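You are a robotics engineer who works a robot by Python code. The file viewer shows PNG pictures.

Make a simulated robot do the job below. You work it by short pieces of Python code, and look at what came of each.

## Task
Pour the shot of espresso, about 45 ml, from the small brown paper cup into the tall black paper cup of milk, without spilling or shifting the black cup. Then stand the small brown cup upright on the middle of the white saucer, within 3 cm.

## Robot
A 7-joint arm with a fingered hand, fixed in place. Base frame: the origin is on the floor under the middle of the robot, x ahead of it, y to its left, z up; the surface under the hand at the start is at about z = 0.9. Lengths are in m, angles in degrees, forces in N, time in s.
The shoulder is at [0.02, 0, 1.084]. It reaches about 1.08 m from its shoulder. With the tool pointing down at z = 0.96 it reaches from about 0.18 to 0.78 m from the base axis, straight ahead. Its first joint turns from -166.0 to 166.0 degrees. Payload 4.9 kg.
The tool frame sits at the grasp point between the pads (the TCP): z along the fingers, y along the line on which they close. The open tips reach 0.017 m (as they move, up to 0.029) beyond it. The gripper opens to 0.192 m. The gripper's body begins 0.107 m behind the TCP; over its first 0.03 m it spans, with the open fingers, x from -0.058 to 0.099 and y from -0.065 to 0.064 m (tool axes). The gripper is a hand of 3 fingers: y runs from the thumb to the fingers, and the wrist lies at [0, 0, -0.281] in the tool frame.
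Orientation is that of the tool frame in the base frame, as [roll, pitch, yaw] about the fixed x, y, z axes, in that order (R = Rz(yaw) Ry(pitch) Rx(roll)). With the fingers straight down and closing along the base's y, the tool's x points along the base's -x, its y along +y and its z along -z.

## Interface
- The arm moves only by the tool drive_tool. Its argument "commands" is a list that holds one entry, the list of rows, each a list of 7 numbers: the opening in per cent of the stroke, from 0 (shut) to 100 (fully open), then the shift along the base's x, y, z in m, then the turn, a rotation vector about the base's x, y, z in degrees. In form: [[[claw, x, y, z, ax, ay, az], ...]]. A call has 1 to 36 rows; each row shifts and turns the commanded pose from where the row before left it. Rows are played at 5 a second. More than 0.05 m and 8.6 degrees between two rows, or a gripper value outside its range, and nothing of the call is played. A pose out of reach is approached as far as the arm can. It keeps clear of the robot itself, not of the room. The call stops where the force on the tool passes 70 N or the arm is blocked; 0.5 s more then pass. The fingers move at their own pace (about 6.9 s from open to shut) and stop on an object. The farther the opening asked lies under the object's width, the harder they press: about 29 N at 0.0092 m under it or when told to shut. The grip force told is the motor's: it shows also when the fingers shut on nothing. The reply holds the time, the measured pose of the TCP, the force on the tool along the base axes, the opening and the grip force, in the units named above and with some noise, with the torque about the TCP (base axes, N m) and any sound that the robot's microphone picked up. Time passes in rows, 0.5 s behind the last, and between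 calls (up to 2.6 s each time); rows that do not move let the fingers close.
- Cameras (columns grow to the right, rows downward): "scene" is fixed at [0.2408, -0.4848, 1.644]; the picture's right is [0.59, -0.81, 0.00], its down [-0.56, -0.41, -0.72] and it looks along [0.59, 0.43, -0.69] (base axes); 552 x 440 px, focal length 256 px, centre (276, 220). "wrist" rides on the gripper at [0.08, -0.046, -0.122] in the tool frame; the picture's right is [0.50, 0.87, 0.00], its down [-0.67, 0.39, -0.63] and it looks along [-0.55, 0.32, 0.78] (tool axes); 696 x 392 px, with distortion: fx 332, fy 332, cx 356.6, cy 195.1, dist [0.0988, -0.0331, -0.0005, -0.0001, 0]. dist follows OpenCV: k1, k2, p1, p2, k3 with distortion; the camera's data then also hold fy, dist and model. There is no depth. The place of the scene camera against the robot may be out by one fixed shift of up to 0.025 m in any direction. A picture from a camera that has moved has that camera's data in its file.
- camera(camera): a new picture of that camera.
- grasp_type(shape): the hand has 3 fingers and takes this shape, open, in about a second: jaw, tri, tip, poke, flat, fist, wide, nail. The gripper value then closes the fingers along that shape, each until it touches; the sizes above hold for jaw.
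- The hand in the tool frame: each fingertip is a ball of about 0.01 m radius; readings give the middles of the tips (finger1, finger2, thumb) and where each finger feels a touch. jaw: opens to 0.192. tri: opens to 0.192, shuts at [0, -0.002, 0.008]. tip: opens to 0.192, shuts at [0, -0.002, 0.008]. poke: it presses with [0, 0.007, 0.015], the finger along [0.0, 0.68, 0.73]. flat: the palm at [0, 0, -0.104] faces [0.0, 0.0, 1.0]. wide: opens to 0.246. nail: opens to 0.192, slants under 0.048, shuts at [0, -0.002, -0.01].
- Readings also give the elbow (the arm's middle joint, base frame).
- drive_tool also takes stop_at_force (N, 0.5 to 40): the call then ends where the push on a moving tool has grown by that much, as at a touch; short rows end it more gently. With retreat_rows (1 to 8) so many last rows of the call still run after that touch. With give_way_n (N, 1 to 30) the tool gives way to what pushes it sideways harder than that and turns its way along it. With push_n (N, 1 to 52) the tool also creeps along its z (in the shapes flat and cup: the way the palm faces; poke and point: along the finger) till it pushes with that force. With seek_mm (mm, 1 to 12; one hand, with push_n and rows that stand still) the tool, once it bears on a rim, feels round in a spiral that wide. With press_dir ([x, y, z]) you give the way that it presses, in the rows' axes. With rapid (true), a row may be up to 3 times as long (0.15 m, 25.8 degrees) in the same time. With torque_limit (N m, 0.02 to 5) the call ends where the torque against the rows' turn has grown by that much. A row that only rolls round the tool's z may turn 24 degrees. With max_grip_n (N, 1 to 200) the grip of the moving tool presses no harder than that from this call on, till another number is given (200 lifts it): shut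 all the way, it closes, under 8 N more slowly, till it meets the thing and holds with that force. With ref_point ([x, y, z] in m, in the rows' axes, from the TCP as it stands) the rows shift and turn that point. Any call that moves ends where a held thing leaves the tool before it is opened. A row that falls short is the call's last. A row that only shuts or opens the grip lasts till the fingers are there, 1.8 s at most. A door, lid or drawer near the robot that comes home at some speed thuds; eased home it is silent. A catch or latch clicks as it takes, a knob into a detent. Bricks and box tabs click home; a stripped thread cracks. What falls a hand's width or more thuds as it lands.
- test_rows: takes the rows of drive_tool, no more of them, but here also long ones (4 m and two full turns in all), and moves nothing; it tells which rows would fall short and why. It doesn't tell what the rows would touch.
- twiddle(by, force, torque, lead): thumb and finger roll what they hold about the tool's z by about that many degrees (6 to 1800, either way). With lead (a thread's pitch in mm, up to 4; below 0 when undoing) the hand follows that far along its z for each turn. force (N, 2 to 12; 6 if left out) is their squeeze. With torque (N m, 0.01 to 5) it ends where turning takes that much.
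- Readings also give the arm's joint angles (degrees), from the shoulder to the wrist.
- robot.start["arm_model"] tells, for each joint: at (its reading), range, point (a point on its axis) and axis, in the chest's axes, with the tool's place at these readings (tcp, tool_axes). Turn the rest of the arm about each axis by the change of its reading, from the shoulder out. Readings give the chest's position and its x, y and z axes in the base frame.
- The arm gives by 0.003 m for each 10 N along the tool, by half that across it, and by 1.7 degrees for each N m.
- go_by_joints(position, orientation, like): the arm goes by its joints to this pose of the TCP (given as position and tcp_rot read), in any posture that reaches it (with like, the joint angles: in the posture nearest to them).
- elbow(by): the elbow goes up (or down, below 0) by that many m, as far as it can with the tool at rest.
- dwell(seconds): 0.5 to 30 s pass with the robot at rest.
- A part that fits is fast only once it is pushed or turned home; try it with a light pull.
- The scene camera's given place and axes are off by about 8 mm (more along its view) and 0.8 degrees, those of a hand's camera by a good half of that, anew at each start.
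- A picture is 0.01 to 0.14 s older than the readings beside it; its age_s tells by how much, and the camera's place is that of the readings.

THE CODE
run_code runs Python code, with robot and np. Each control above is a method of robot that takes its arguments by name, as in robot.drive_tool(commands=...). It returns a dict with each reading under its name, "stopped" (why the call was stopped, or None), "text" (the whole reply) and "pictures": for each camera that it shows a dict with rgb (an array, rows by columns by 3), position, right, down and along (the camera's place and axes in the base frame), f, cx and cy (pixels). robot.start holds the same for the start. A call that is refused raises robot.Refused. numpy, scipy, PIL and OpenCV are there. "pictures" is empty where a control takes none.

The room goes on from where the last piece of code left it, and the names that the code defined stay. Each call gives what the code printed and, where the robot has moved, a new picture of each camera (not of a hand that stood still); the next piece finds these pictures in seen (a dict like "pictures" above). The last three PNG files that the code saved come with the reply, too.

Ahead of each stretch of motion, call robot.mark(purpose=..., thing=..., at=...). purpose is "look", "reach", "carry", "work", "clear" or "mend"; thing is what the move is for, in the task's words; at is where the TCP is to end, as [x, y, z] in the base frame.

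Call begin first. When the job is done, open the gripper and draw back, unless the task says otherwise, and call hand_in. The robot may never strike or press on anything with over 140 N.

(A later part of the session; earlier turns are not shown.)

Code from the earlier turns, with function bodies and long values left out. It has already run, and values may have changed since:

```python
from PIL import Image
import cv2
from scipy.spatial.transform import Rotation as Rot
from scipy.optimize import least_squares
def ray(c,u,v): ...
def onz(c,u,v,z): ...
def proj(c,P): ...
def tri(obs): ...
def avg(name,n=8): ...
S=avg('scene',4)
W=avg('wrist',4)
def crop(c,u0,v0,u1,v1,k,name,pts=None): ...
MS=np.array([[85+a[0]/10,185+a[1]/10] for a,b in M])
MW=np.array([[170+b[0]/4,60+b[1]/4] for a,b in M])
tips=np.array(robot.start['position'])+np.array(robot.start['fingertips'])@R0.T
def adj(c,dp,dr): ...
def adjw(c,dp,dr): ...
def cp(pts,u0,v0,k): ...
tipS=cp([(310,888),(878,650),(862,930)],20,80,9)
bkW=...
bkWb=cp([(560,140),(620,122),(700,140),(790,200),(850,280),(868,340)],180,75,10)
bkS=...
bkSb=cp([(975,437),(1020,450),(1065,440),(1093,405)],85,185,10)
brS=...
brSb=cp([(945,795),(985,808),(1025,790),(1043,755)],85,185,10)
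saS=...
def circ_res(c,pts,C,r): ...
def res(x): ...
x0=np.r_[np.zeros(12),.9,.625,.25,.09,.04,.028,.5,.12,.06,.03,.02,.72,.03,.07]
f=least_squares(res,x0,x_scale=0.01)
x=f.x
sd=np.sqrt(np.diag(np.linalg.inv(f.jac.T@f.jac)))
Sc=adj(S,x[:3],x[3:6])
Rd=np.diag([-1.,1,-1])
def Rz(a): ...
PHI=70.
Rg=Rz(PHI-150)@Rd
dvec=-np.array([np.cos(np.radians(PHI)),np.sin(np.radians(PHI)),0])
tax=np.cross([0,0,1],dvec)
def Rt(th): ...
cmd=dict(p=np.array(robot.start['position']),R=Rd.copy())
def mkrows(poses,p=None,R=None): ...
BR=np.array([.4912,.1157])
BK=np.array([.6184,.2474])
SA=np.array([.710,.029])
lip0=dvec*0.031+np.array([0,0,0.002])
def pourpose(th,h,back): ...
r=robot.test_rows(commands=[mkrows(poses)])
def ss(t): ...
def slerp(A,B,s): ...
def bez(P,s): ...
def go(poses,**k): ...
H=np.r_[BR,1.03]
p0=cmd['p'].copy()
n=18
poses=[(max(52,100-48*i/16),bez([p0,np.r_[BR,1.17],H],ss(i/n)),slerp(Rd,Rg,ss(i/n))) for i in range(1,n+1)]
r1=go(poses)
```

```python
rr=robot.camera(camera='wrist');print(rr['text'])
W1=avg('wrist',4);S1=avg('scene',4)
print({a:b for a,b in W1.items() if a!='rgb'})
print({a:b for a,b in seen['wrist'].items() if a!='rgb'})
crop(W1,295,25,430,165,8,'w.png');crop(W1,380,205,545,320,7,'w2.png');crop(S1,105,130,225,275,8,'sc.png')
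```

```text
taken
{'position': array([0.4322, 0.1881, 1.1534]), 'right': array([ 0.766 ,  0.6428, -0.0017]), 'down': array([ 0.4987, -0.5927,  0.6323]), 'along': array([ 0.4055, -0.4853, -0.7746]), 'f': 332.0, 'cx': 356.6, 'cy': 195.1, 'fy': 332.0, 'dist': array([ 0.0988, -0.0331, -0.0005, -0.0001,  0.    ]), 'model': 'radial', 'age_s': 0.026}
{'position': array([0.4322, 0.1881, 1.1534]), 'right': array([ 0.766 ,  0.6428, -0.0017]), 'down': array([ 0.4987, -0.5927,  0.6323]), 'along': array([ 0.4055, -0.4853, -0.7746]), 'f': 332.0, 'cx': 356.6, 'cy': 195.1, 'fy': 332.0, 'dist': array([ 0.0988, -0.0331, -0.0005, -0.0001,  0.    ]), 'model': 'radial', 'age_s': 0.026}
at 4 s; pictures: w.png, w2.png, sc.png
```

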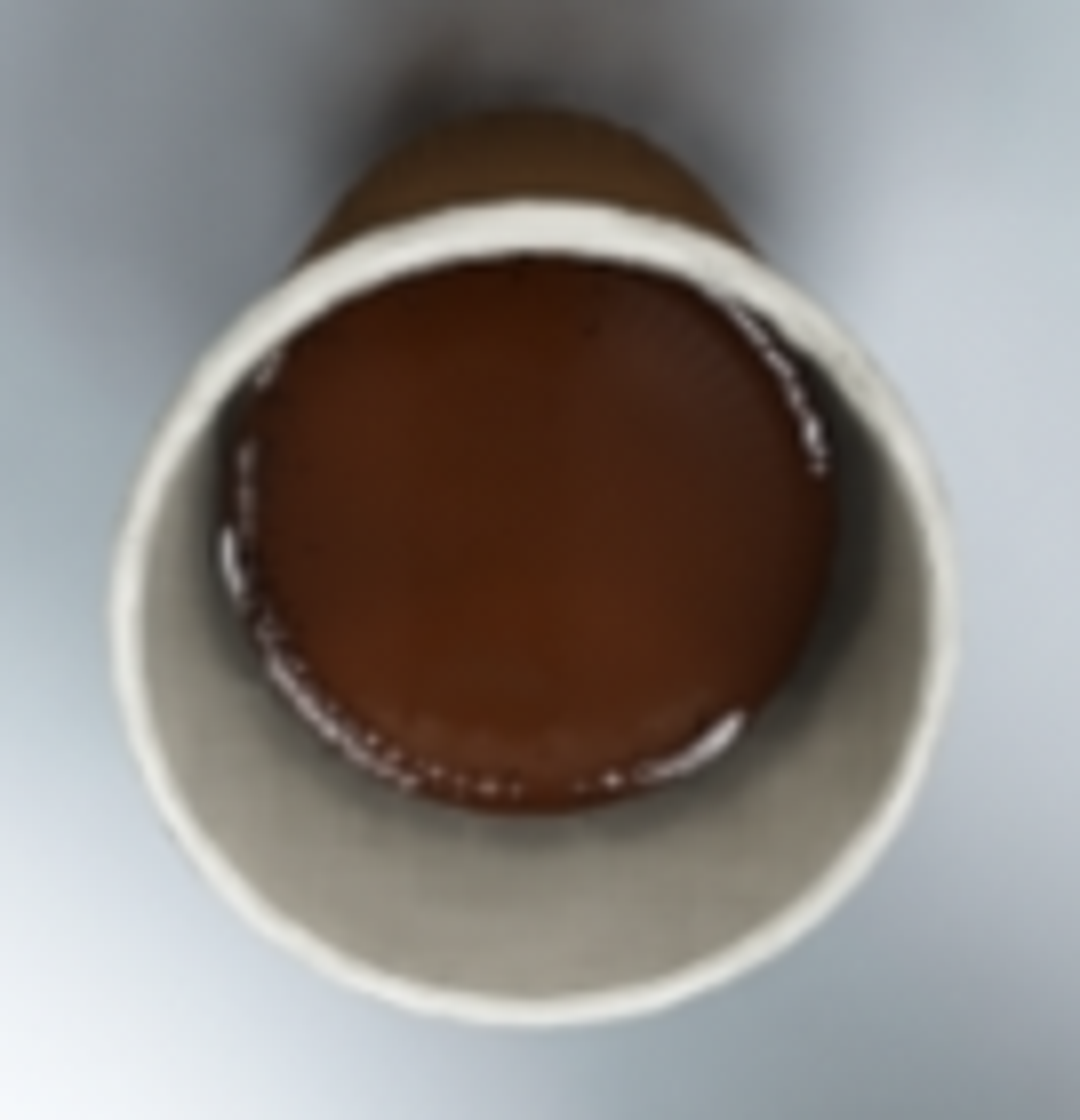

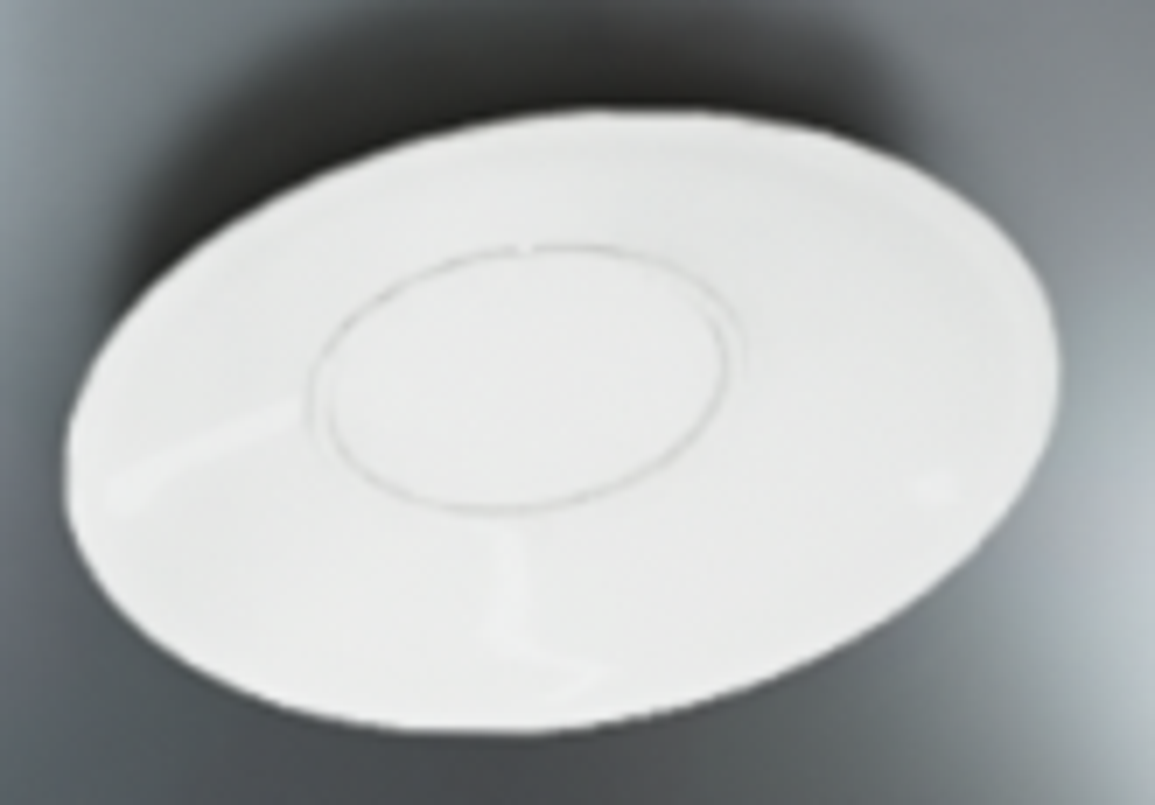

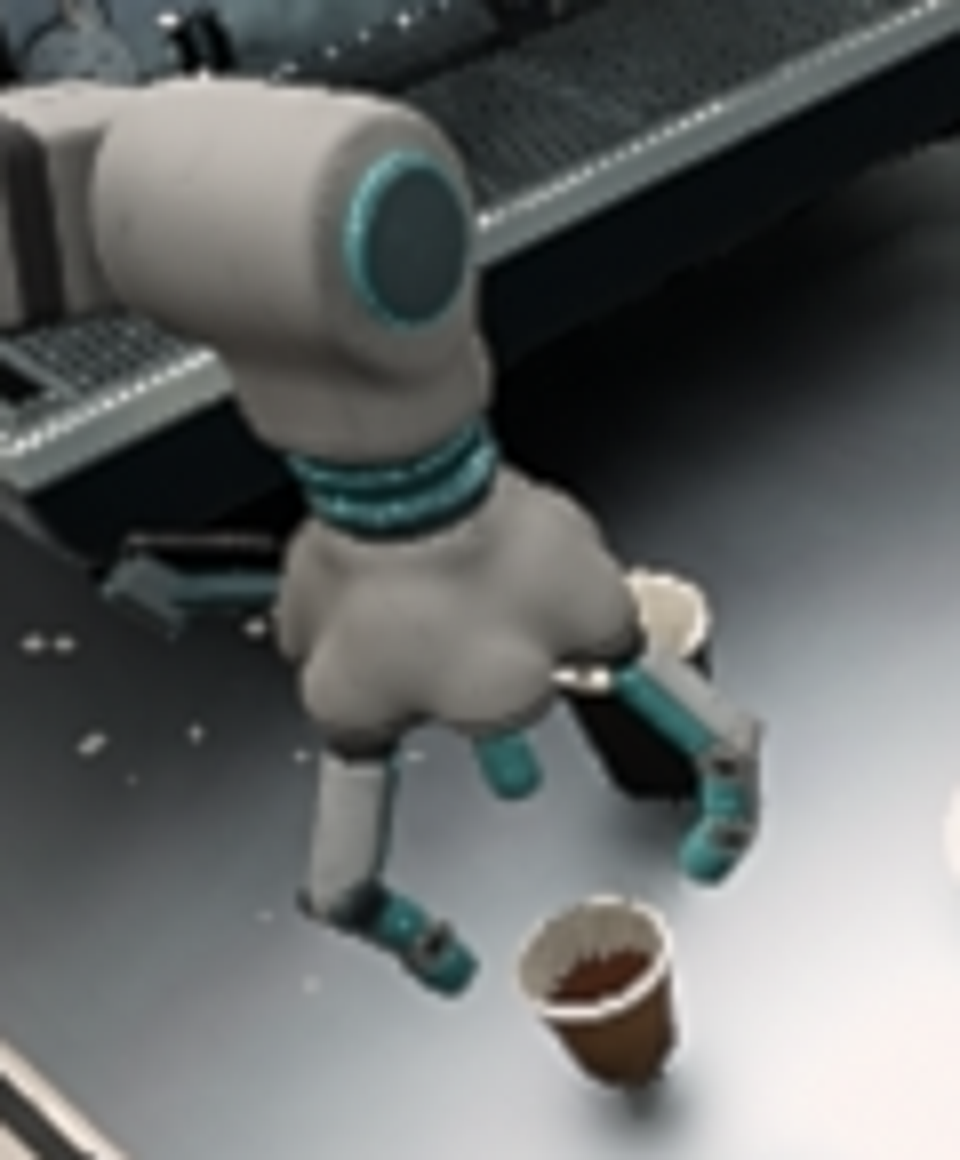

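```python
brW=cp([(124,620),(150,480),(225,360),(350,262),(530,222),(700,258),(830,350),(915,480),(942,610),(915,760),(830,890),(690,985),(540,1011),(380,985),(240,890),(150,760)],295,25,8)
brWb=cp([(385,162),(450,120),(530,104),(610,122),(675,168)],295,25,8)
liW=cp([(222,500),(250,640),(360,765),(530,815),(690,775),(805,645),(837,510)],295,25,8)
saW=cp([(64,470),(105,340),(230,225),(400,145),(620,108),(820,130),(970,205),(1045,295),(1060,380),(1020,495),(900,610),(720,697),(500,736),(290,708),(140,625)],380,205,7)
wellW=cp([(318,410),(385,300),(560,247),(690,280),(733,360),(660,462),(500,513),(380,487)],380,205,7)
wellS=cp([(860,510),(885,460),(940,440),(1005,490),(985,540),(925,562)],150,185,10)
def tipsof(r):
    R=Rot.from_euler('xyz',r['tcp_rot'],degrees=True).as_matrix();return np.array(r['position'])+np.array(r['fingertips'])@R.T
tips1=tipsof(r1)
tipS1=cp([(515,775),(707,860),(452,970)],105,130,8)
print(proj(Sc,tips1),tipS1,proj(W1,tips1))
def res2(x):
    s=adj(S,x[0:3],x[3:6]);w1=adjw(W1,x[6:9],x[9:12]);z=x[12]
    r=[res(x)[:-len(saS)]]
    bx,by,bh,br,bb=x[18:23]
    r+=[circ_res(w1,brW,np.array([bx,by,z+bh]),br)/.6,circ_res(w1,brWb,np.array([bx,by,z]),bb)/.8]
    r+=[circ_res(w1,liW,np.array([bx,by,z+x[29]]),bb+(br-.001-bb)*x[29]/bh-.0005)/1.5]
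    C=np.array([x[23],x[24],z+x[26]]);r+=[circ_res(s,saS,C,x[25])/.5,circ_res(w1,saW,C,x[25])/.6]
    C=np.array([x[23],x[24],z+x[27]]);r+=[circ_res(s,wellS,C,x[28])/.8,circ_res(w1,wellW,C,x[28])/.8]
    r.append((proj(s,tips1)-tipS1).ravel()/.8)
    return np.concatenate(r)
f=least_squares(res2,np.r_[x[:26],.018,.007,.03,.03],x_scale=0.01);x=f.x
sd=np.sqrt(np.diag(np.linalg.inv(f.jac.T@f.jac)))
print(f.cost);print(x[:3],np.degrees(x[3:6]),x[6:9],np.degrees(x[9:12]));print(x[12:]);print(sd[12:])
def ring(C,r,n=60,R=np.eye(3)):
    a=np.linspace(0,2*np.pi,n,endpoint=False);return np.array(C)+np.stack([r*np.cos(a),r*np.sin(a),0*a],1)@R.T
w1=adjw(W1,x[6:9],x[9:12])
def over(c,P,name,k=2):
    im=np.array(Image.fromarray(c['rgb']).resize((c['rgb'].shape[1]*k,c['rgb'].shape[0]*k),Image.BICUBIC))
    for u,v in proj(c,P):
        if abs(u)<2000 and abs(v)<2000: cv2.circle(im,(int(round(u*k)),int(round(v*k))),2,(255,0,0),-1)
    Image.fromarray(im).save(name)
over(w1,np.vstack([tips1,ring([x[13],x[14],x[12]+x[15]],x[16]),ring([x[13],x[14],x[12]],x[17]),ring([x[18],x[19],x[12]+x[20]],x[21])]),'w.png')
```

```text
[[169.296  226.3116]
 [193.2211 236.1255]
 [161.0027 249.6746]] [[169.375 226.875]
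 [193.375 237.5  ]
 [161.5   251.25 ]] [[479.4591 117.5135]
 [357.8585 256.266 ]
 [236.7872 115.4145]]
21.077145500913595
[ 0.0014  0.0107 -0.0098] [-0.2015  0.2278  0.5148] [0.0016 0.0017 0.0047] [ 0.203   0.008  -0.0307]
[0.8967 0.6198 0.2522 0.0911 0.0389 0.0273 0.4934 0.1217 0.0641 0.0307
 0.0215 0.7086 0.0314 0.0742 0.0219 0.0076 0.032  0.0384]
[0.0027 0.002  0.0017 0.0016 0.0002 0.0008 0.0012 0.0013 0.002  0.0003
 0.0007 0.0023 0.0021 0.0006 0.002  0.0021 0.0004 0.0025]
at 4 s; pictures: w.png
```

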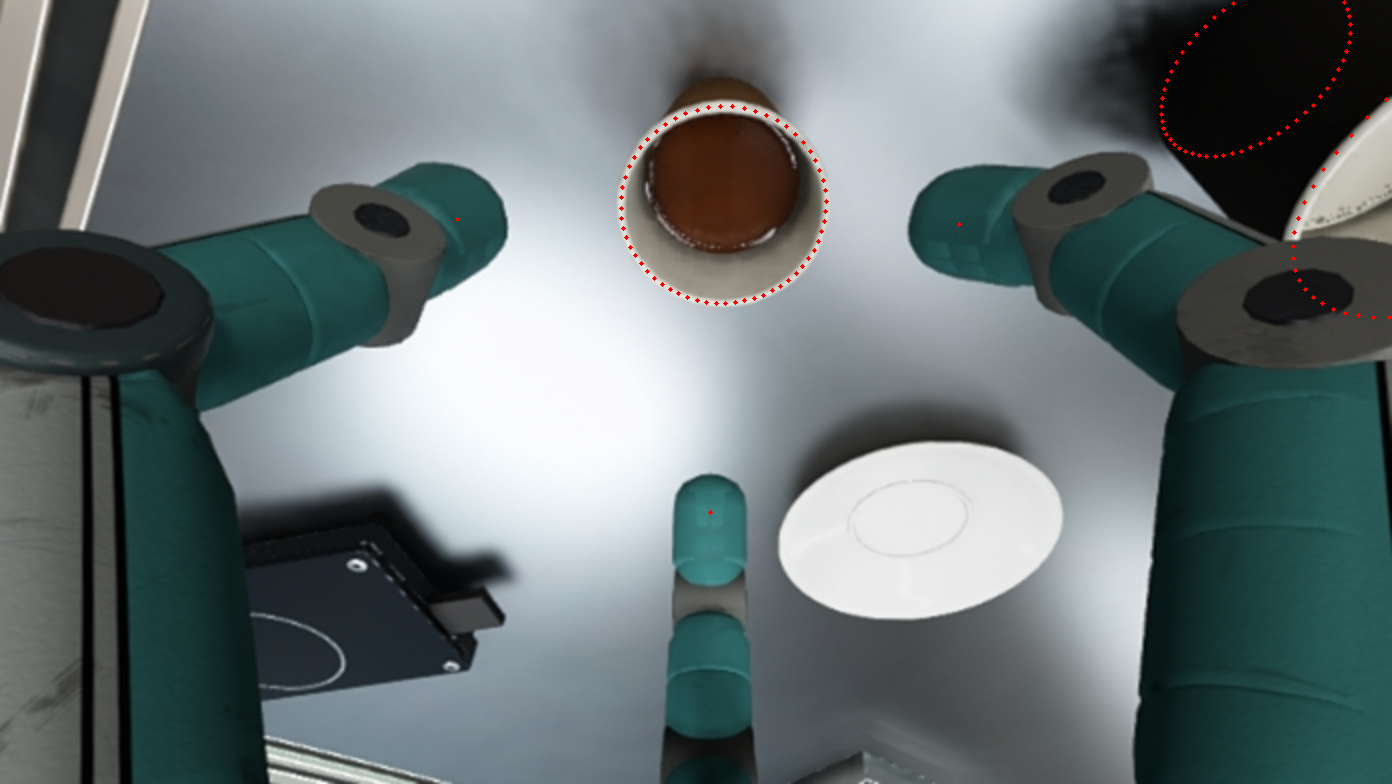

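```python
BR=x[18:20].copy();BK=x[13:15].copy();SA=x[23:25].copy();ZT=x[12]
AL=10.
Rgr=Rt(-AL)@Rg
print('tool z',Rgr[:,2],'d',dvec)
G=np.r_[BR,0.940]-Rgr[:,2]*0.008+dvec*0.0004
off=np.array([0.0009,0.0008,0.0008])
p0=cmd['p'].copy();n=10
Gc=G-off
poses=[(52-8*min(1,i/n),bez([p0,np.r_[Gc[:2],1.0],np.r_[Gc[:2],.975],Gc],ss(i/n)),slerp(Rg,Rgr,ss(i/(n-2)))) for i in range(1,n+1)]
robot.mark(purpose='reach',thing='small brown paper cup',at=[float(v) for v in G])
r2=go(poses)
W2=avg('wrist',3);w2=adjw(W2,x[6:9],x[9:12])
over(w2,np.vstack([tipsof(r2),ring([*BR,ZT+x[20]],x[21]),ring([*BR,ZT],x[22])]),'w.png')
```

```text
tool z [-0.0594 -0.1632 -0.9848] d [-0.342  -0.9397 -0.    ]
clock: 6.5
position: [0.4931, 0.1223, 0.9482]
tcp_rot: [-175.1, 8.6, 100.2]
ft_force: [-0.1, -0.4, 0.4]
moment: [-0.03, -0.04, 0.01]
gripper_width: 0.0817
grasp_force: 0.1
shape: jaw
fingertips: [[0.0438, 0.0264, 0.0083], [-0.0435, 0.0261, 0.0072], [-0.0009, -0.052, 0.008]]
joint angles: [-26.4, 7.0, 17.1, 98.6, -7.6, 64.6, 20.2]
elbow: [0.1386, 0.0596, 1.4141]
joints allow a turn about the tool's z of: [150.0, -190.0]
chest position: [0.0012, -0.0001, 1.0846]
chest axes: [[1.0, 0.0, 0.0], [0.0, 1.0, -0.0001], [0.0, 0.0001, 1.0]]
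stopped None cmd [0.4929 0.1219 0.9471]
at 6 s; pictures: scene, wrist, w.png
```

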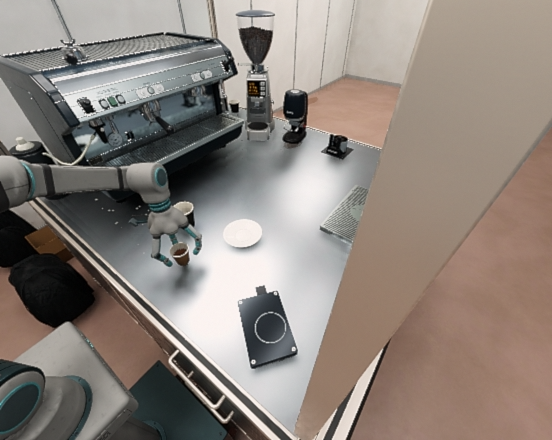

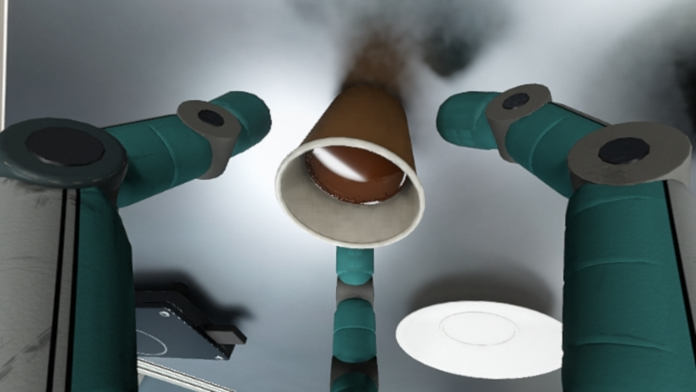

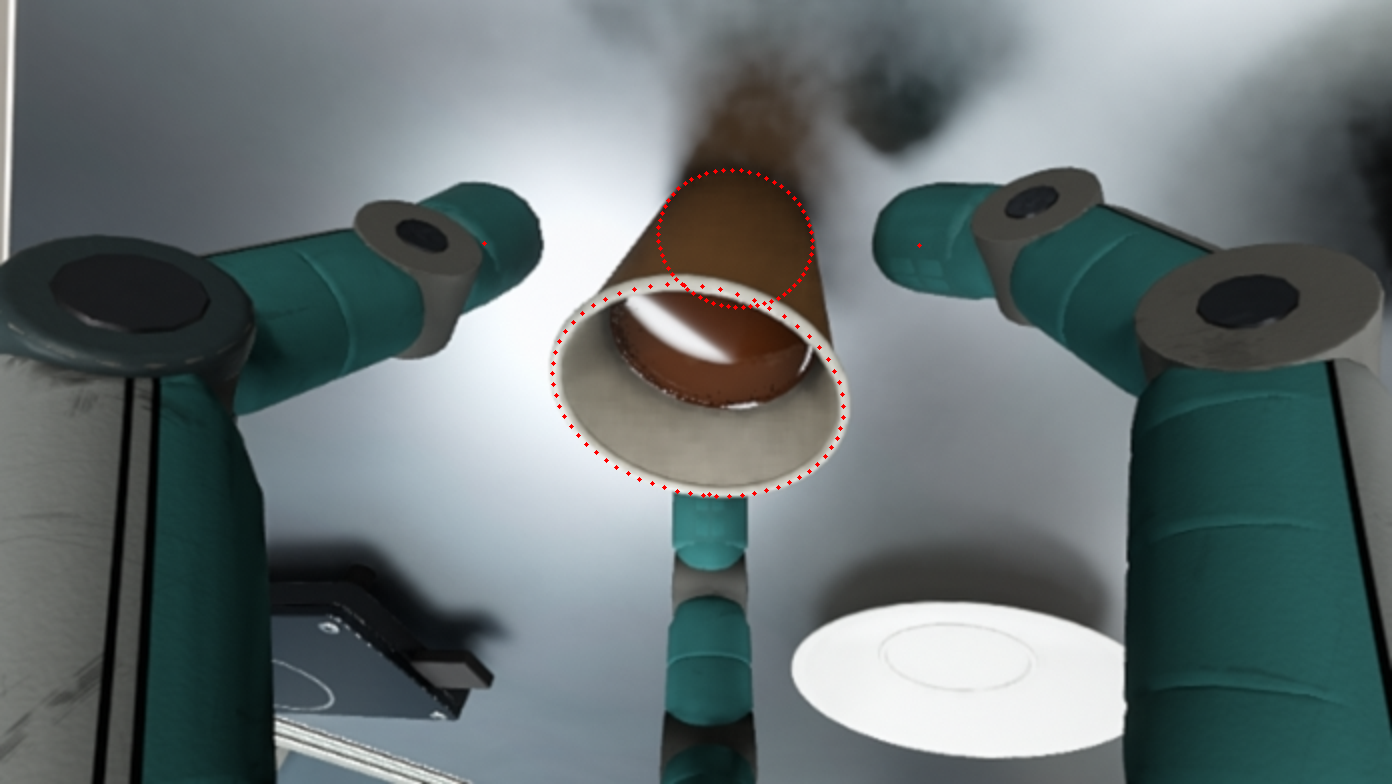

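```python
robot.mark(purpose='reach',thing='small brown paper cup',at=[float(v) for v in G])
r3=go([(0,cmd['p'],cmd['R'])]*3,max_grip_n=5)
W3=avg('wrist',3);w3=adjw(W3,x[6:9],x[9:12])
over(w3,np.vstack([tipsof(r3),ring([*BR,ZT+x[20]],x[21]),ring([*BR,ZT],x[22])]),'w.png')
```

```text
clock: 8.2
position: [0.493, 0.1223, 0.9481]
tcp_rot: [-175.1, 8.6, 100.2]
ft_force: [0.2, -0.1, 0.3]
mean force: [-0.22, -0.1, 0.22]
moment: [0.02, 0.01, 0.0]
gripper_width: 0.0523
grasp_force: 4.7
shape: jaw
fingertips: [[0.0308, 0.0171, 0.0065], [-0.0299, 0.0187, 0.0076], [-0.0001, -0.0336, 0.007]]
touch: [[0.0241, 0.0131, 0.0066], [-0.0232, 0.0153, 0.005], [0.0009, -0.0273, 0.0059]]
joint angles: [-26.4, 7.0, 17.1, 98.6, -7.6, 64.6, 20.2]
elbow: [0.1386, 0.0596, 1.4141]
joints allow a turn about the tool's z of: [150.0, -190.0]
chest position: [0.0012, -0.0001, 1.0846]
chest axes: [[1.0, 0.0, -0.0001], [0.0, 1.0, -0.0001], [0.0001, 0.0001, 1.0]]
stopped None cmd [0.4929 0.1219 0.9471]
at 8 s; pictures: scene, wrist, w.png
```

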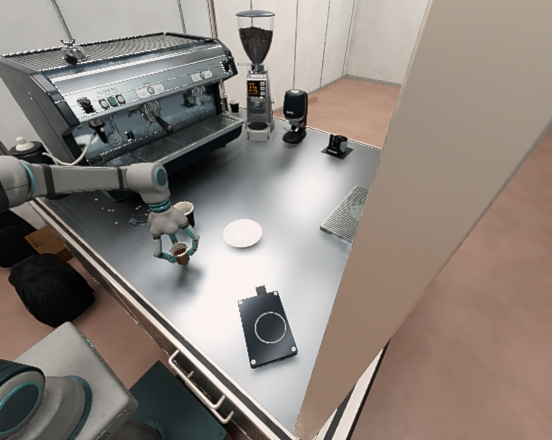

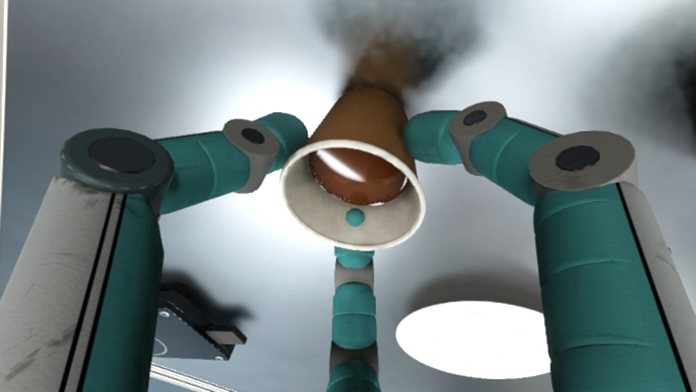

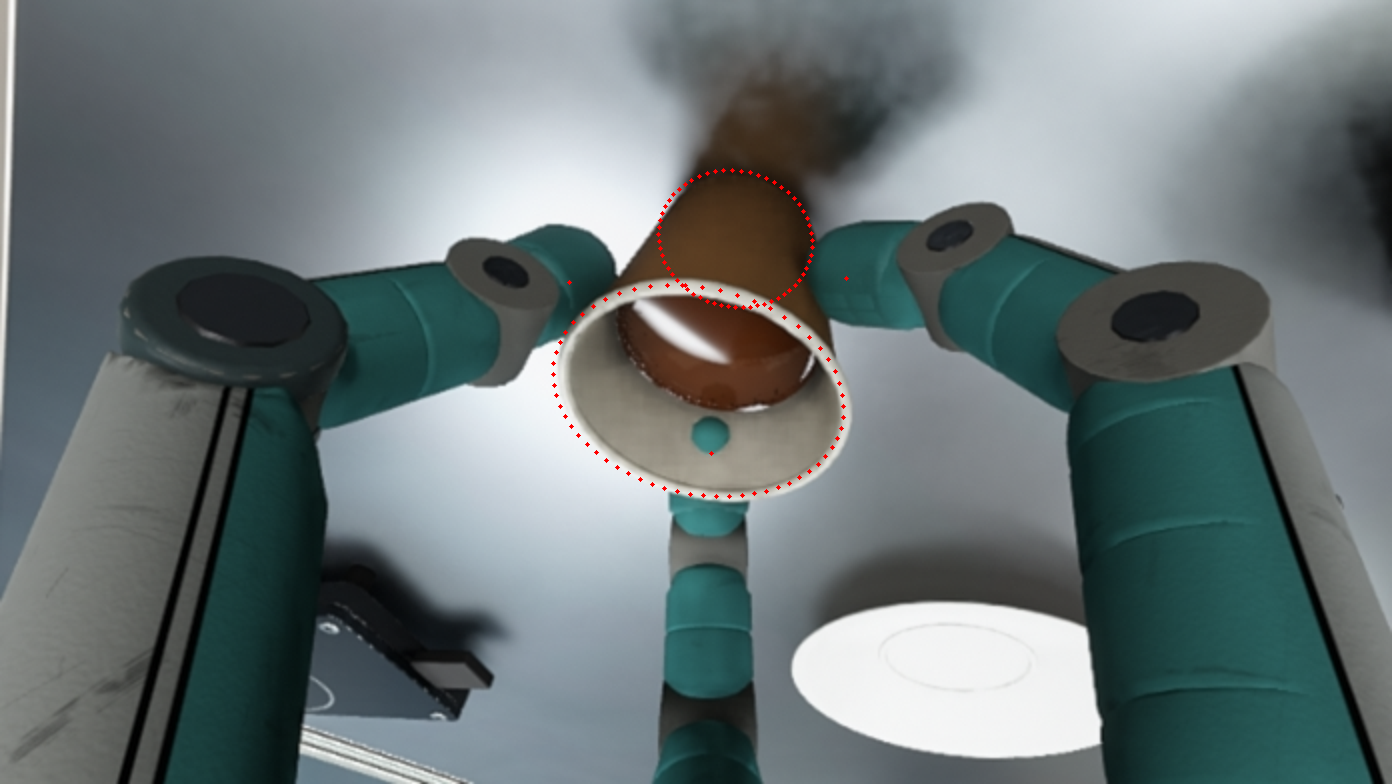

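```python
P3=np.array(r3['position']);R3=Rot.from_euler('xyz',r3['tcp_rot'],degrees=True).as_matrix()
def toolray(c,u,v): return R3.T@(c['position']-P3),R3.T@ray(c,u,v)
for (u,v),xo in [((242,310),.014),((505,271),.011)]:
    o,d=toolray(w3,u/2,v/2);print(o+d*(xo-o[0])/d[0])
n1=np.array([.5,-.866,0])
for (u,v),xo in [((1155,316),.012),((949,235),.011)]:
    o,d=toolray(w3,u/2,v/2);p=o+d*(xo-o@n1)/(d@n1);print(p@[.866,.5,0],p[2])
# milk level
mk=cp([(328,420),(360,530),(450,630),(560,675),(660,684),(770,650)],180,75,10)
w0=adjw(W,x[6:9],x[9:12])
fm=least_squares(lambda h:circ_res(w0,mk,np.r_[BK,ZT+h[0]],h[1]),[.05,.033]);print('milk',fm.x)
# volume against tilt
zz,xx,yy=np.meshgrid(np.arange(.004,.0645,.0005),np.arange(-.031,.031,.0005),np.arange(-.031,.031,.0005),indexing='ij')
ins=np.hypot(xx,yy)<.021+(.0295-.021)*zz/.064
print('vol to level', [(h,(ins&(zz<h)).sum()*.125e-3) for h in(.03,.034,.038)])
for th in range(30,90,5):
    t=np.radians(th);hh=zz*np.cos(t)-xx*np.sin(t);print(th,round((ins&(hh<.0645*np.cos(t)-.0295*np.sin(t))).sum()*.125e-3,1),end='; ')
```

```text
[ 0.014  -0.0685 -0.0522]
[ 0.011  -0.0456 -0.0168]
0.06928572203619252 -0.051114753408817604
0.05522713824102475 -0.01289834574883017
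milk [0.0481 0.0316]
vol to level [(0.03, np.float64(44.147)), (0.034, np.float64(52.1345)), (0.038, np.float64(60.4665))]
30 83.6; 35 75.8; 40 67.5; 45 58.7; 50 48.1; 55 37.3; 60 27.3; 65 18.5; 70 11.1; 75 5.2; 80 1.0; 85 0.0;
at 8 s; pictures: none, as the robot has not moved
```

```python
# cup frame = base axes at the grasp, origin at the TCP
cb=np.r_[BR+[0.0005,0.0003],ZT]-P3
lip0=cb+np.array([0,0,.0645])+dvec*.031
sph=[]
for h in np.linspace(0,.0645,14): sph+=[(*p,0.0) for p in ring(cb+[0,0,h],.0215+.009*h/.0645,36)]
sph+=[(*p,0.0015) for p in ring(cb+[0,0,.064],.031,36)]
for a in(30,150,270):
    e=np.array([np.cos(np.radians(a)),np.sin(np.radians(a)),0])
    ch=[(.035,.007,.012),(.052,-.014,.014),(.069,-.052,.018),(.053,-.104,.016)]
    for A,B in zip(ch,ch[1:]):
        for s in np.linspace(0,1,8):
            q=np.array(A)*(1-s)+np.array(B)*s;sph.append((*(R3@(e*q[0]+[0,0,q[1]])),q[2]))
for z in(-.104,-.13,-.165): sph+=[(*(R3@p),0.003) for p in ring([0,0,z],.066,24)]
sph+=[(*(R3@np.array([.08,-.046,-.125])),.03),(*(R3@np.array([0,0,-.281])),.065)]
sph=np.array(sph);ZR=ZT+x[15]+.0015
def clear(p,Q):
    P=p+sph[:,:3]@Q.T;r=np.linalg.norm(P[:,:2]-BK,axis=1);z=P[:,2]
    def seg(a,b):
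        a,b=np.array(a),np.array(b);X=np.stack([r,z],1);t=np.clip((X-a)@(b-a)/((b-a)@(b-a)),0,1);return np.linalg.norm(X-a-t[:,None]*(b-a),axis=1)
    d=np.minimum(seg((0,ZR),(.0405,ZR)),seg((.0405,ZR),(.028,ZT)))
    return (d-sph[:,3]).min(),(z-sph[:,3]-ZT).min()
def pp(th,h,back): return np.r_[BK,ZR+h]-dvec*back-Rt(th)@lip0
for th in(0,15,25,30,35,40,45,50,60,70,80,90,100,110):
    o=[]
    for back in(.010,.015,.02):
        h=next(h for h in np.arange(.005,.1,.001) if clear(pp(th,h,back),Rt(th))[0]>.008);o.append(round(h,3))
    print(th,o,np.round(clear(pp(th,o[1],.015),Rt(th)),3))
```

```text
0 [np.float64(0.073), np.float64(0.073), np.float64(0.073)] [0.009 0.101]
15 [np.float64(0.068), np.float64(0.068), np.float64(0.066)] [0.008 0.101]
25 [np.float64(0.061), np.float64(0.053), np.float64(0.046)] [0.008 0.091]
30 [np.float64(0.052), np.float64(0.045), np.float64(0.038)] [0.008 0.086]
35 [np.float64(0.044), np.float64(0.039), np.float64(0.033)] [0.008 0.084]
40 [np.float64(0.038), np.float64(0.034), np.float64(0.029)] [0.009 0.083]
45 [np.float64(0.033), np.float64(0.029), np.float64(0.025)] [0.009 0.083]
50 [np.float64(0.028), np.float64(0.025), np.float64(0.022)] [0.008 0.083]
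60 [np.float64(0.021), np.float64(0.019), np.float64(0.017)] [0.009 0.088]
70 [np.float64(0.015), np.float64(0.014), np.float64(0.013)] [0.008 0.093]
80 [np.float64(0.014), np.float64(0.014), np.float64(0.013)] [0.009 0.101]
90 [np.float64(0.015), np.float64(0.015), np.float64(0.015)] [0.008 0.088]
100 [np.float64(0.018), np.float64(0.019), np.float64(0.02)] [0.008 0.075]
110 [np.float64(0.023), np.float64(0.024), np.float64(0.025)] [0.008 0.036]
at 8 s; pictures: none, as the robot has not moved
```

```python
off=P3-cmd['p'];print(off)
E=pp(30,.049,.017);n=23
path=[]
for i in range(1,n+1):
    s=ss(i/n);th=30*ss((i/n-.4)/.6)
    path.append((bez([P3,P3+[0,0,.13],np.r_[(P3[:2]*.6+E[:2]*.4),1.095],np.r_[E[:2]+dvec*.01,1.085],E],s),th))
cl=[clear(p,Rt(t))[0] for p,t in path];print(E,np.round(cl,3))
assert min(cl)>.011
robot.mark(purpose='carry',thing='small brown paper cup',at=[float(v) for v in E])
r4=go([(0,p-off,Rt(t)@Rgr) for p,t in path])
def show(r,name='w.png'):
    Wn=avg('wrist',3);wn=adjw(Wn,x[6:9],x[9:12])
    p=np.array(r['position']);Q=Rot.from_euler('xyz',r['tcp_rot'],degrees=True).as_matrix()@R3.T
    over(wn,np.vstack([ring(p+Q@(cb+[0,0,x[20]]),x[21],40,Q),ring(p+Q@cb,x[22],30,Q),ring([*BK,ZT+x[15]],x[16]),ring([*SA,ZT+x[26]],x[25]),ring([*SA,ZT+x[27]],x[28],30)]),name)
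    return Wn
W4=show(r4)
```

```text
[0.0001 0.0004 0.001 ]
Traceback (most recent call last):
  File "code13", line 7, in <module>
    path.append((bez([P3,P3+[0,0,.13],np.r_[(P3[:2]*.6+E[:2]*.4),1.095],np.r_[E[:2]+dvec*.01,1.085],E],s),th))
                                                                              ~~~~~^~~~~~~~~
ValueError: operands could not be broadcast together with shapes (2,) (3,)
at 8 s; pictures: none, as the robot has not moved
```

```python
path=[]
for i in range(1,n+1):
    s=ss(i/n);th=30*ss((i/n-.4)/.6)
    path.append((bez([P3,P3+[0,0,.13],np.r_[(P3[:2]*.6+E[:2]*.4),1.095],np.r_[E[:2]+dvec[:2]*.01,1.085],E],s),th))
cl=[clear(p,Rt(t))[0] for p,t in path];print(E,np.round(cl,3))
assert min(cl)>.011
def show(r,name='w.png'):
    Wn=avg('wrist',3);wn=adjw(Wn,x[6:9],x[9:12])
    p=np.array(r['position']);Q=Rot.from_euler('xyz',r['tcp_rot'],degrees=True).as_matrix()@R3.T
    over(wn,np.vstack([ring(p+Q@(cb+[0,0,x[20]]),x[21],40,Q),ring(p+Q@cb,x[22],30,Q),ring([*BK,ZT+x[15]],x[16]),ring([*SA,ZT+x[26]],x[25]),ring([*SA,ZT+x[27]],x[28],30)]),name)
    return Wn
robot.mark(purpose='carry',thing='small brown paper cup',at=[float(v) for v in E])
r4=go([(0,p-off,Rt(t)@Rgr) for p,t in path])
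W4=show(r4)
```

```text
[0.6361 0.2999 1.0424] [0.057 0.058 0.059 0.062 0.067 0.071 0.072 0.072 0.069 0.055 0.043 0.038
 0.037 0.034 0.031 0.026 0.021 0.015 0.011 0.011 0.012 0.012 0.012]
Traceback (most recent call last):
  File "code14", line 7, in <module>
    assert min(cl)>.011
           ^^^^^^^^^^^^
AssertionError
at 8 s; pictures: none, as the robot has not moved
```

```python
path=[]
for i in range(1,n+1):
    s=ss(i/n);th=30*ss((i/n-.4)/.6)
    path.append((bez([P3,P3+[0,0,.13],np.r_[(P3[:2]*.6+E[:2]*.4),1.098],np.r_[E[:2]+dvec[:2]*.005,1.092],E],s),th))
cl=[clear(p,Rt(t))[0] for p,t in path];print(E,np.round(cl,3))
assert min(cl)>.011
def show(r,name='w.png'):
    Wn=avg('wrist',3);wn=adjw(Wn,x[6:9],x[9:12])
    p=np.array(r['position']);Q=Rot.from_euler('xyz',r['tcp_rot'],degrees=True).as_matrix()@R3.T
    over(wn,np.vstack([ring(p+Q@(cb+[0,0,x[20]]),x[21],40,Q),ring(p+Q@cb,x[22],30,Q),ring([*BK,ZT+x[15]],x[16]),ring([*SA,ZT+x[26]],x[25]),ring([*SA,ZT+x[27]],x[28],30)]),name)
    return Wn
robot.mark(purpose='carry',thing='small brown paper cup',at=[float(v) for v in E])
r4=go([(0,p-off,Rt(t)@Rgr) for p,t in path])
W4=show(r4)
```

```text
[0.6361 0.2999 1.0424] [0.057 0.058 0.059 0.063 0.068 0.071 0.072 0.072 0.069 0.055 0.044 0.041
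 0.04  0.038 0.034 0.03  0.024 0.018 0.013 0.013 0.013 0.012 0.012]
clock: 13.1
position: [0.6358, 0.3, 1.0416]
tcp_rot: [169.9, -17.4, 101.2]
ft_force: [0.5, 0.5, 0.2]
moment: [0.01, -0.02, -0.02]
gripper_width: 0.0507
grasp_force: 4.8
shape: jaw
fingertips: [[0.0303, 0.0177, 0.0067], [-0.0306, 0.0161, 0.009], [-0.0001, -0.0336, 0.007]]
touch: [[0.0228, 0.0124, 0.0082], [-0.0247, 0.0141, 0.0056], [0.0008, -0.0262, 0.0054]]
joint angles: [-25.7, 23.2, 9.2, 70.7, 15.7, 63.2, 10.5]
elbow: [0.2046, 0.0885, 1.3815]
joints allow a turn about the tool's z of: [160.0, -180.0]
chest position: [0.0012, -0.0001, 1.0846]
chest axes: [[1.0, 0.0, -0.0001], [0.0, 1.0, -0.0001], [0.0001, 0.0001, 1.0]]
stopped None cmd [0.636  0.2994 1.0414]
at 14 s; pictures: scene, wrist, w.png
```

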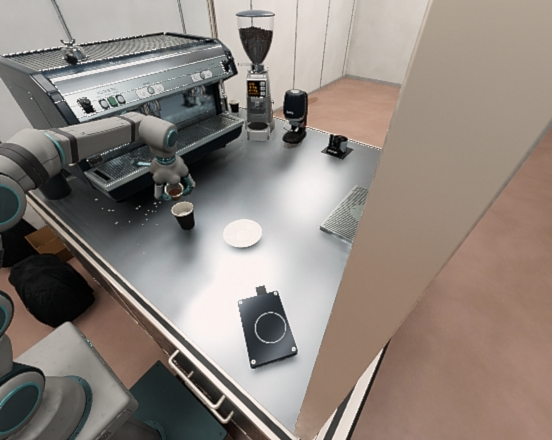

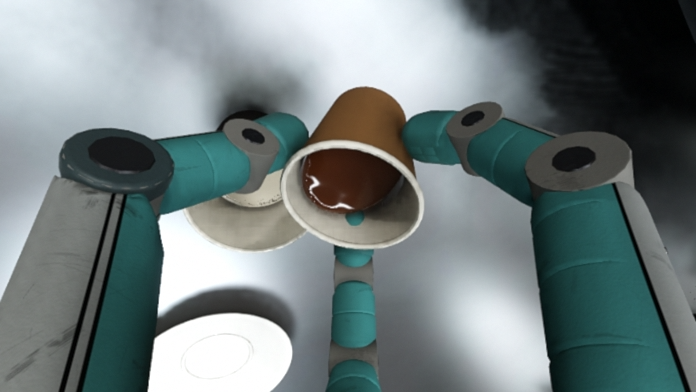

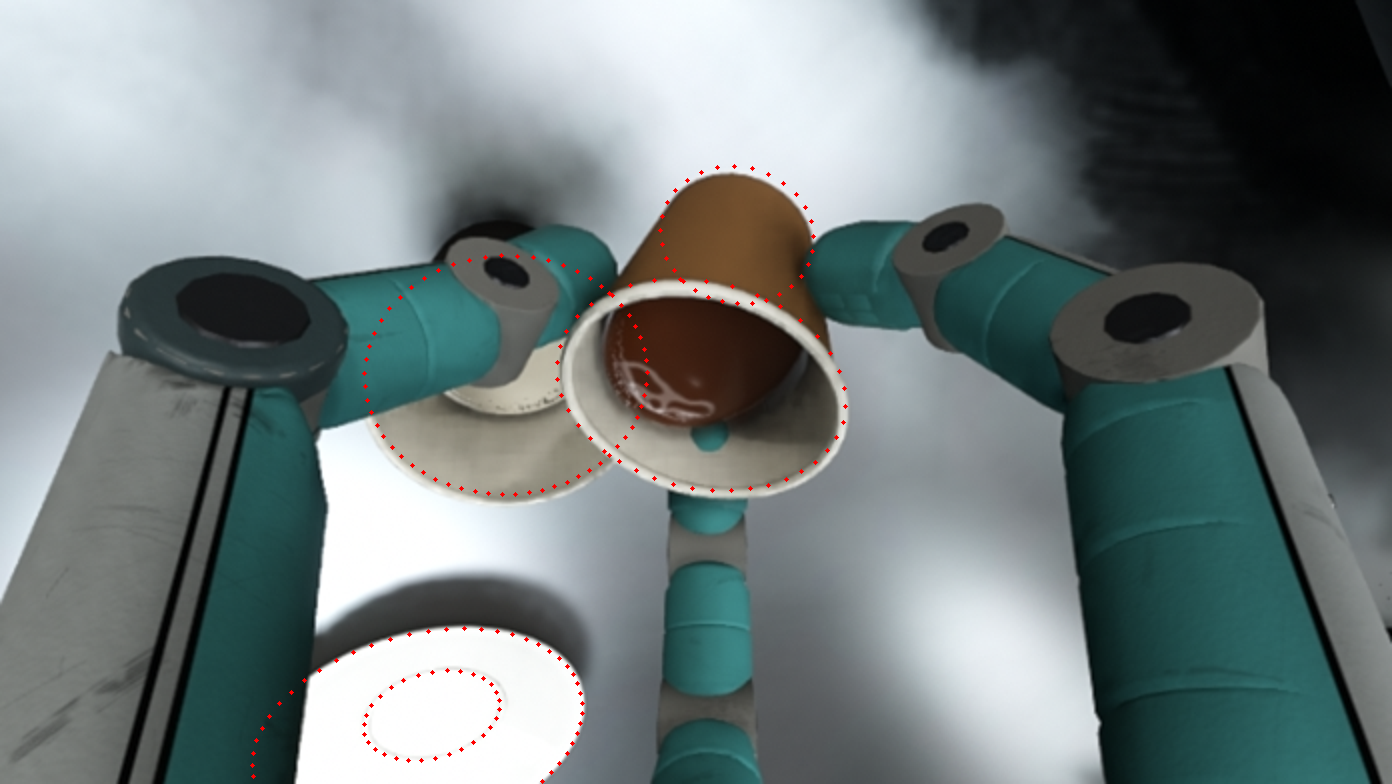

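```python
from scipy.interpolate import PchipInterpolator as PC
hf=PC([30,40,45,50,60,70,80,90,100,106],[.049,.037,.032,.028,.023,.019,.018,.019,.022,.026])
bf=PC([30,50,80,106],[.017,.014,.012,.008])
tf=PC([-1,0,2,6,27,32,35,36],[30,30,34,45,85,100,106,106])
ths=[float(tf(i)) for i in range(1,37)]
path=[(pp(t,float(hf(t)),float(bf(t))),t) for t in ths]
cl=np.array([clear(p,Rt(t)) for p,t in path]);print(np.round(ths,1),cl.min(0))
poses=[(0,p-[0,.0004,.0004],Rt(t)@Rgr) for p,t in path]
t=robot.test_rows(commands=[mkrows(poses)])['text'];print(t)
assert cl[:,0].min()>.009 and 'every row is in reach' in t
robot.mark(purpose='work',thing='pour the espresso into the tall black paper cup',at=[float(v) for v in path[-1][0]])
r5=go(poses)
W5=show(r5)
S5=avg('scene',2);crop(S5,120,150,280,280,7,'sc.png')
```

```text
[ 31.4  34.   36.6  39.5  42.4  45.   47.3  49.4  51.5  53.4  55.3  57.1
  58.9  60.6  62.3  63.9  65.6  67.3  68.9  70.7  72.5  74.3  76.2  78.3
  80.4  82.6  85.   87.7  90.9  94.2  97.3 100.  102.6 105.  106.  106. ] [0.0103 0.057 ]
every row is in reach
fingertips at the last pose, as now bent (base frame): [[0.624, 0.266, 1.084], [0.655, 0.262, 1.032], [0.599, 0.281, 1.033]]
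clock: 21.1
position: [0.6225, 0.2633, 1.05]
tcp_rot: [77.9, -59.6, 170.5]
ft_force: [0.3, 0.6, 0.4]
moment: [-0.03, -0.01, 0.01]
gripper_width: 0.0506
grasp_force: 4.8
shape: jaw
fingertips: [[0.0303, 0.0177, 0.0067], [-0.0306, 0.0161, 0.009], [-0.0001, -0.0336, 0.007]]
touch: [[0.0234, 0.012, 0.0079], [-0.0231, 0.0137, 0.0063], [0.0008, -0.0274, 0.0048]]
joint angles: [2.2, 19.1, 32.8, 82.9, 107.0, 81.9, -76.8]
elbow: [0.2483, -0.011, 1.3338]
joints allow a turn about the tool's z of: [250.0, -100.0]
chest position: [0.0012, -0.0002, 1.0846]
chest axes: [[1.0, 0.0, -0.0001], [0.0, 1.0, 0.0], [0.0001, 0.0, 1.0]]
stopped None cmd [0.623  0.2635 1.0482]
at 21 s; pictures: scene, wrist, w.png, sc.png
```

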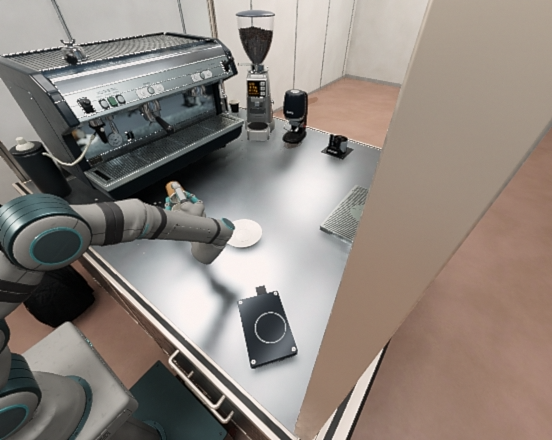

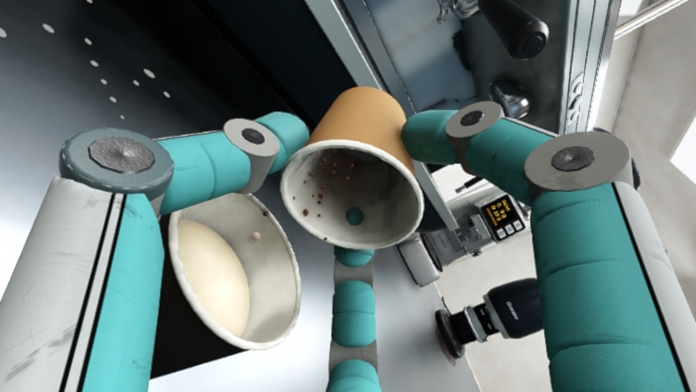

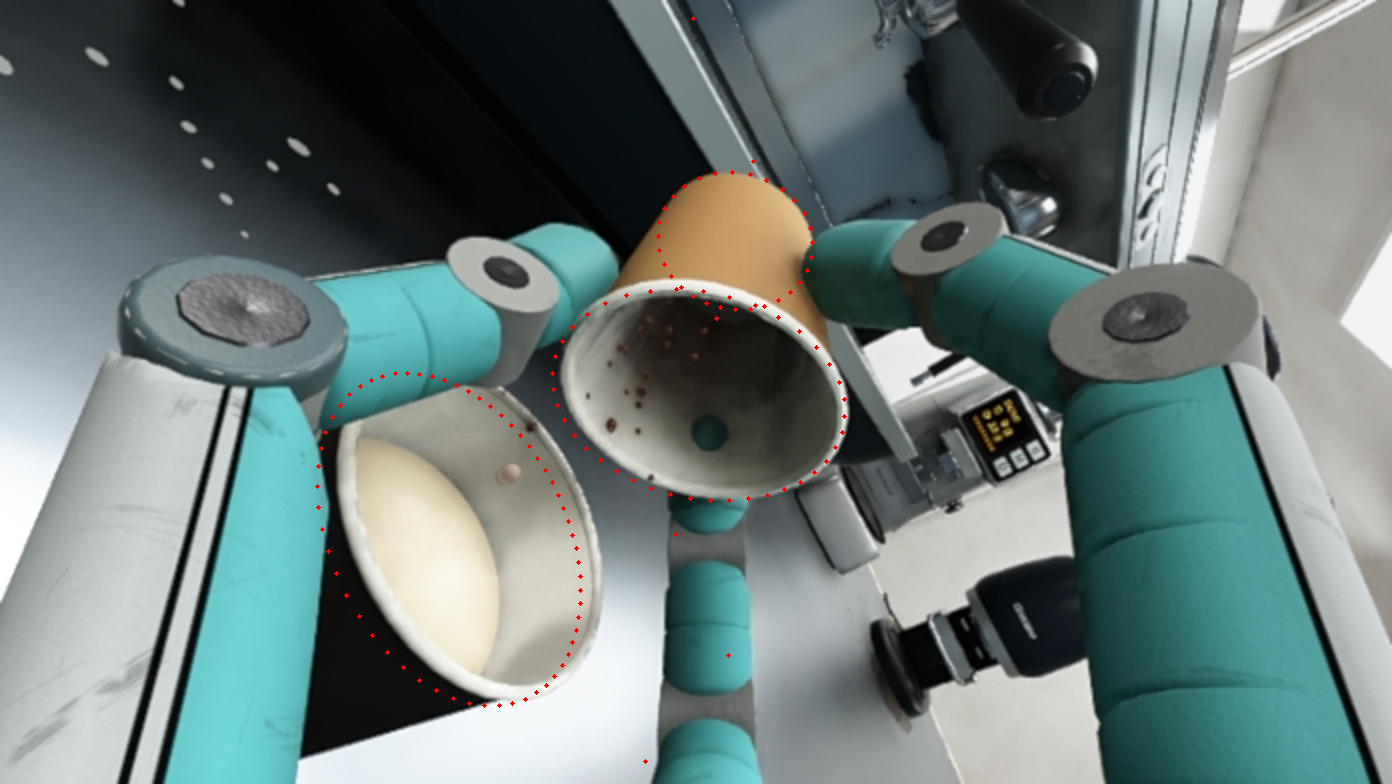

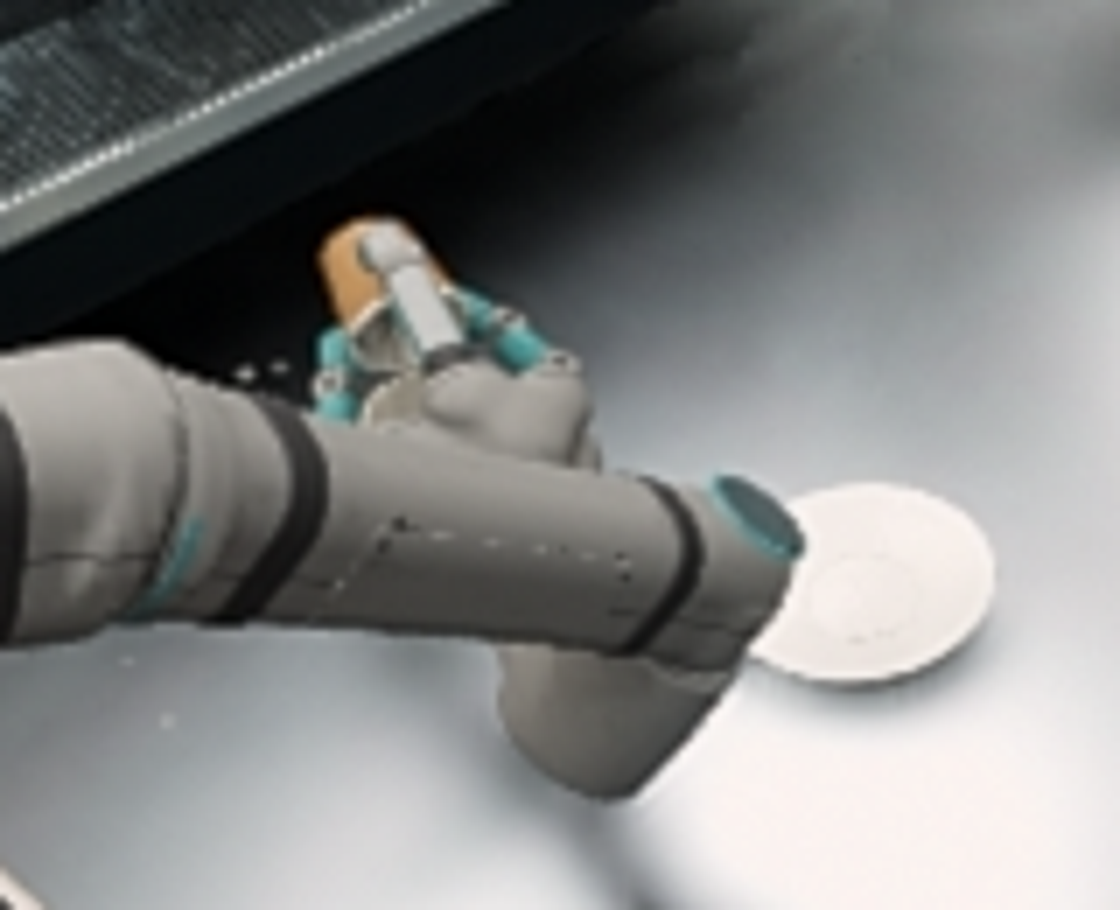

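```python
r6=robot.dwell(seconds=1.5);print(r6['text'])
W6=avg('wrist',2);crop(W6,140,80,440,380,4,'w.png')
w5=adjw(W5,x[6:9],x[9:12]);w4=adjw(W4,x[6:9],x[9:12])
k5=cp([(347,440),(352,520),(390,600),(450,670),(520,693),(575,660),(597,580),(585,510),(545,435),(505,395)],0,0,2)
k4=cp([(372,425),(420,478),(505,501),(570,490),(605,468)],0,0,2)
ff=least_squares(lambda q:np.r_[circ_res(w5,k5,q[:3],q[3]),circ_res(w4,k4,q[:3],q[3]),circ_res(w0,bkW,q[:3],q[3])],[*BK,.988,.039]);print(ff.x,ff.cost,BK,ZT+x[15])
```

```text
clock: 22.7
position: [0.6224, 0.2634, 1.0496]
tcp_rot: [78.0, -59.6, 170.4]
ft_force: [-0.1, -0.1, -0.1]
mean force: [0.05, -0.08, -0.04]
moment: [0.03, 0.01, 0.01]
gripper_width: 0.0506
grasp_force: 4.4
shape: jaw
fingertips: [[0.0303, 0.0177, 0.0067], [-0.03, 0.0176, 0.007], [-0.0001, -0.0334, 0.0082]]
touch: [[0.0238, 0.0122, 0.008], [-0.0229, 0.0141, 0.0052], [0.0015, -0.0268, 0.0062]]
joint angles: [2.2, 19.1, 32.8, 82.9, 107.0, 81.9, -76.9]
elbow: [0.2483, -0.011, 1.3338]
chest position: [0.0012, -0.0002, 1.0846]
chest axes: [[1.0, 0.0, -0.0001], [0.0, 1.0, 0.0], [0.0001, 0.0, 1.0]]
[0.6191 0.2526 0.9936 0.0384] 38.49459263017431 [0.6198 0.2522] 0.9877616648521421
at 23 s; pictures: scene, wrist, w.png
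```

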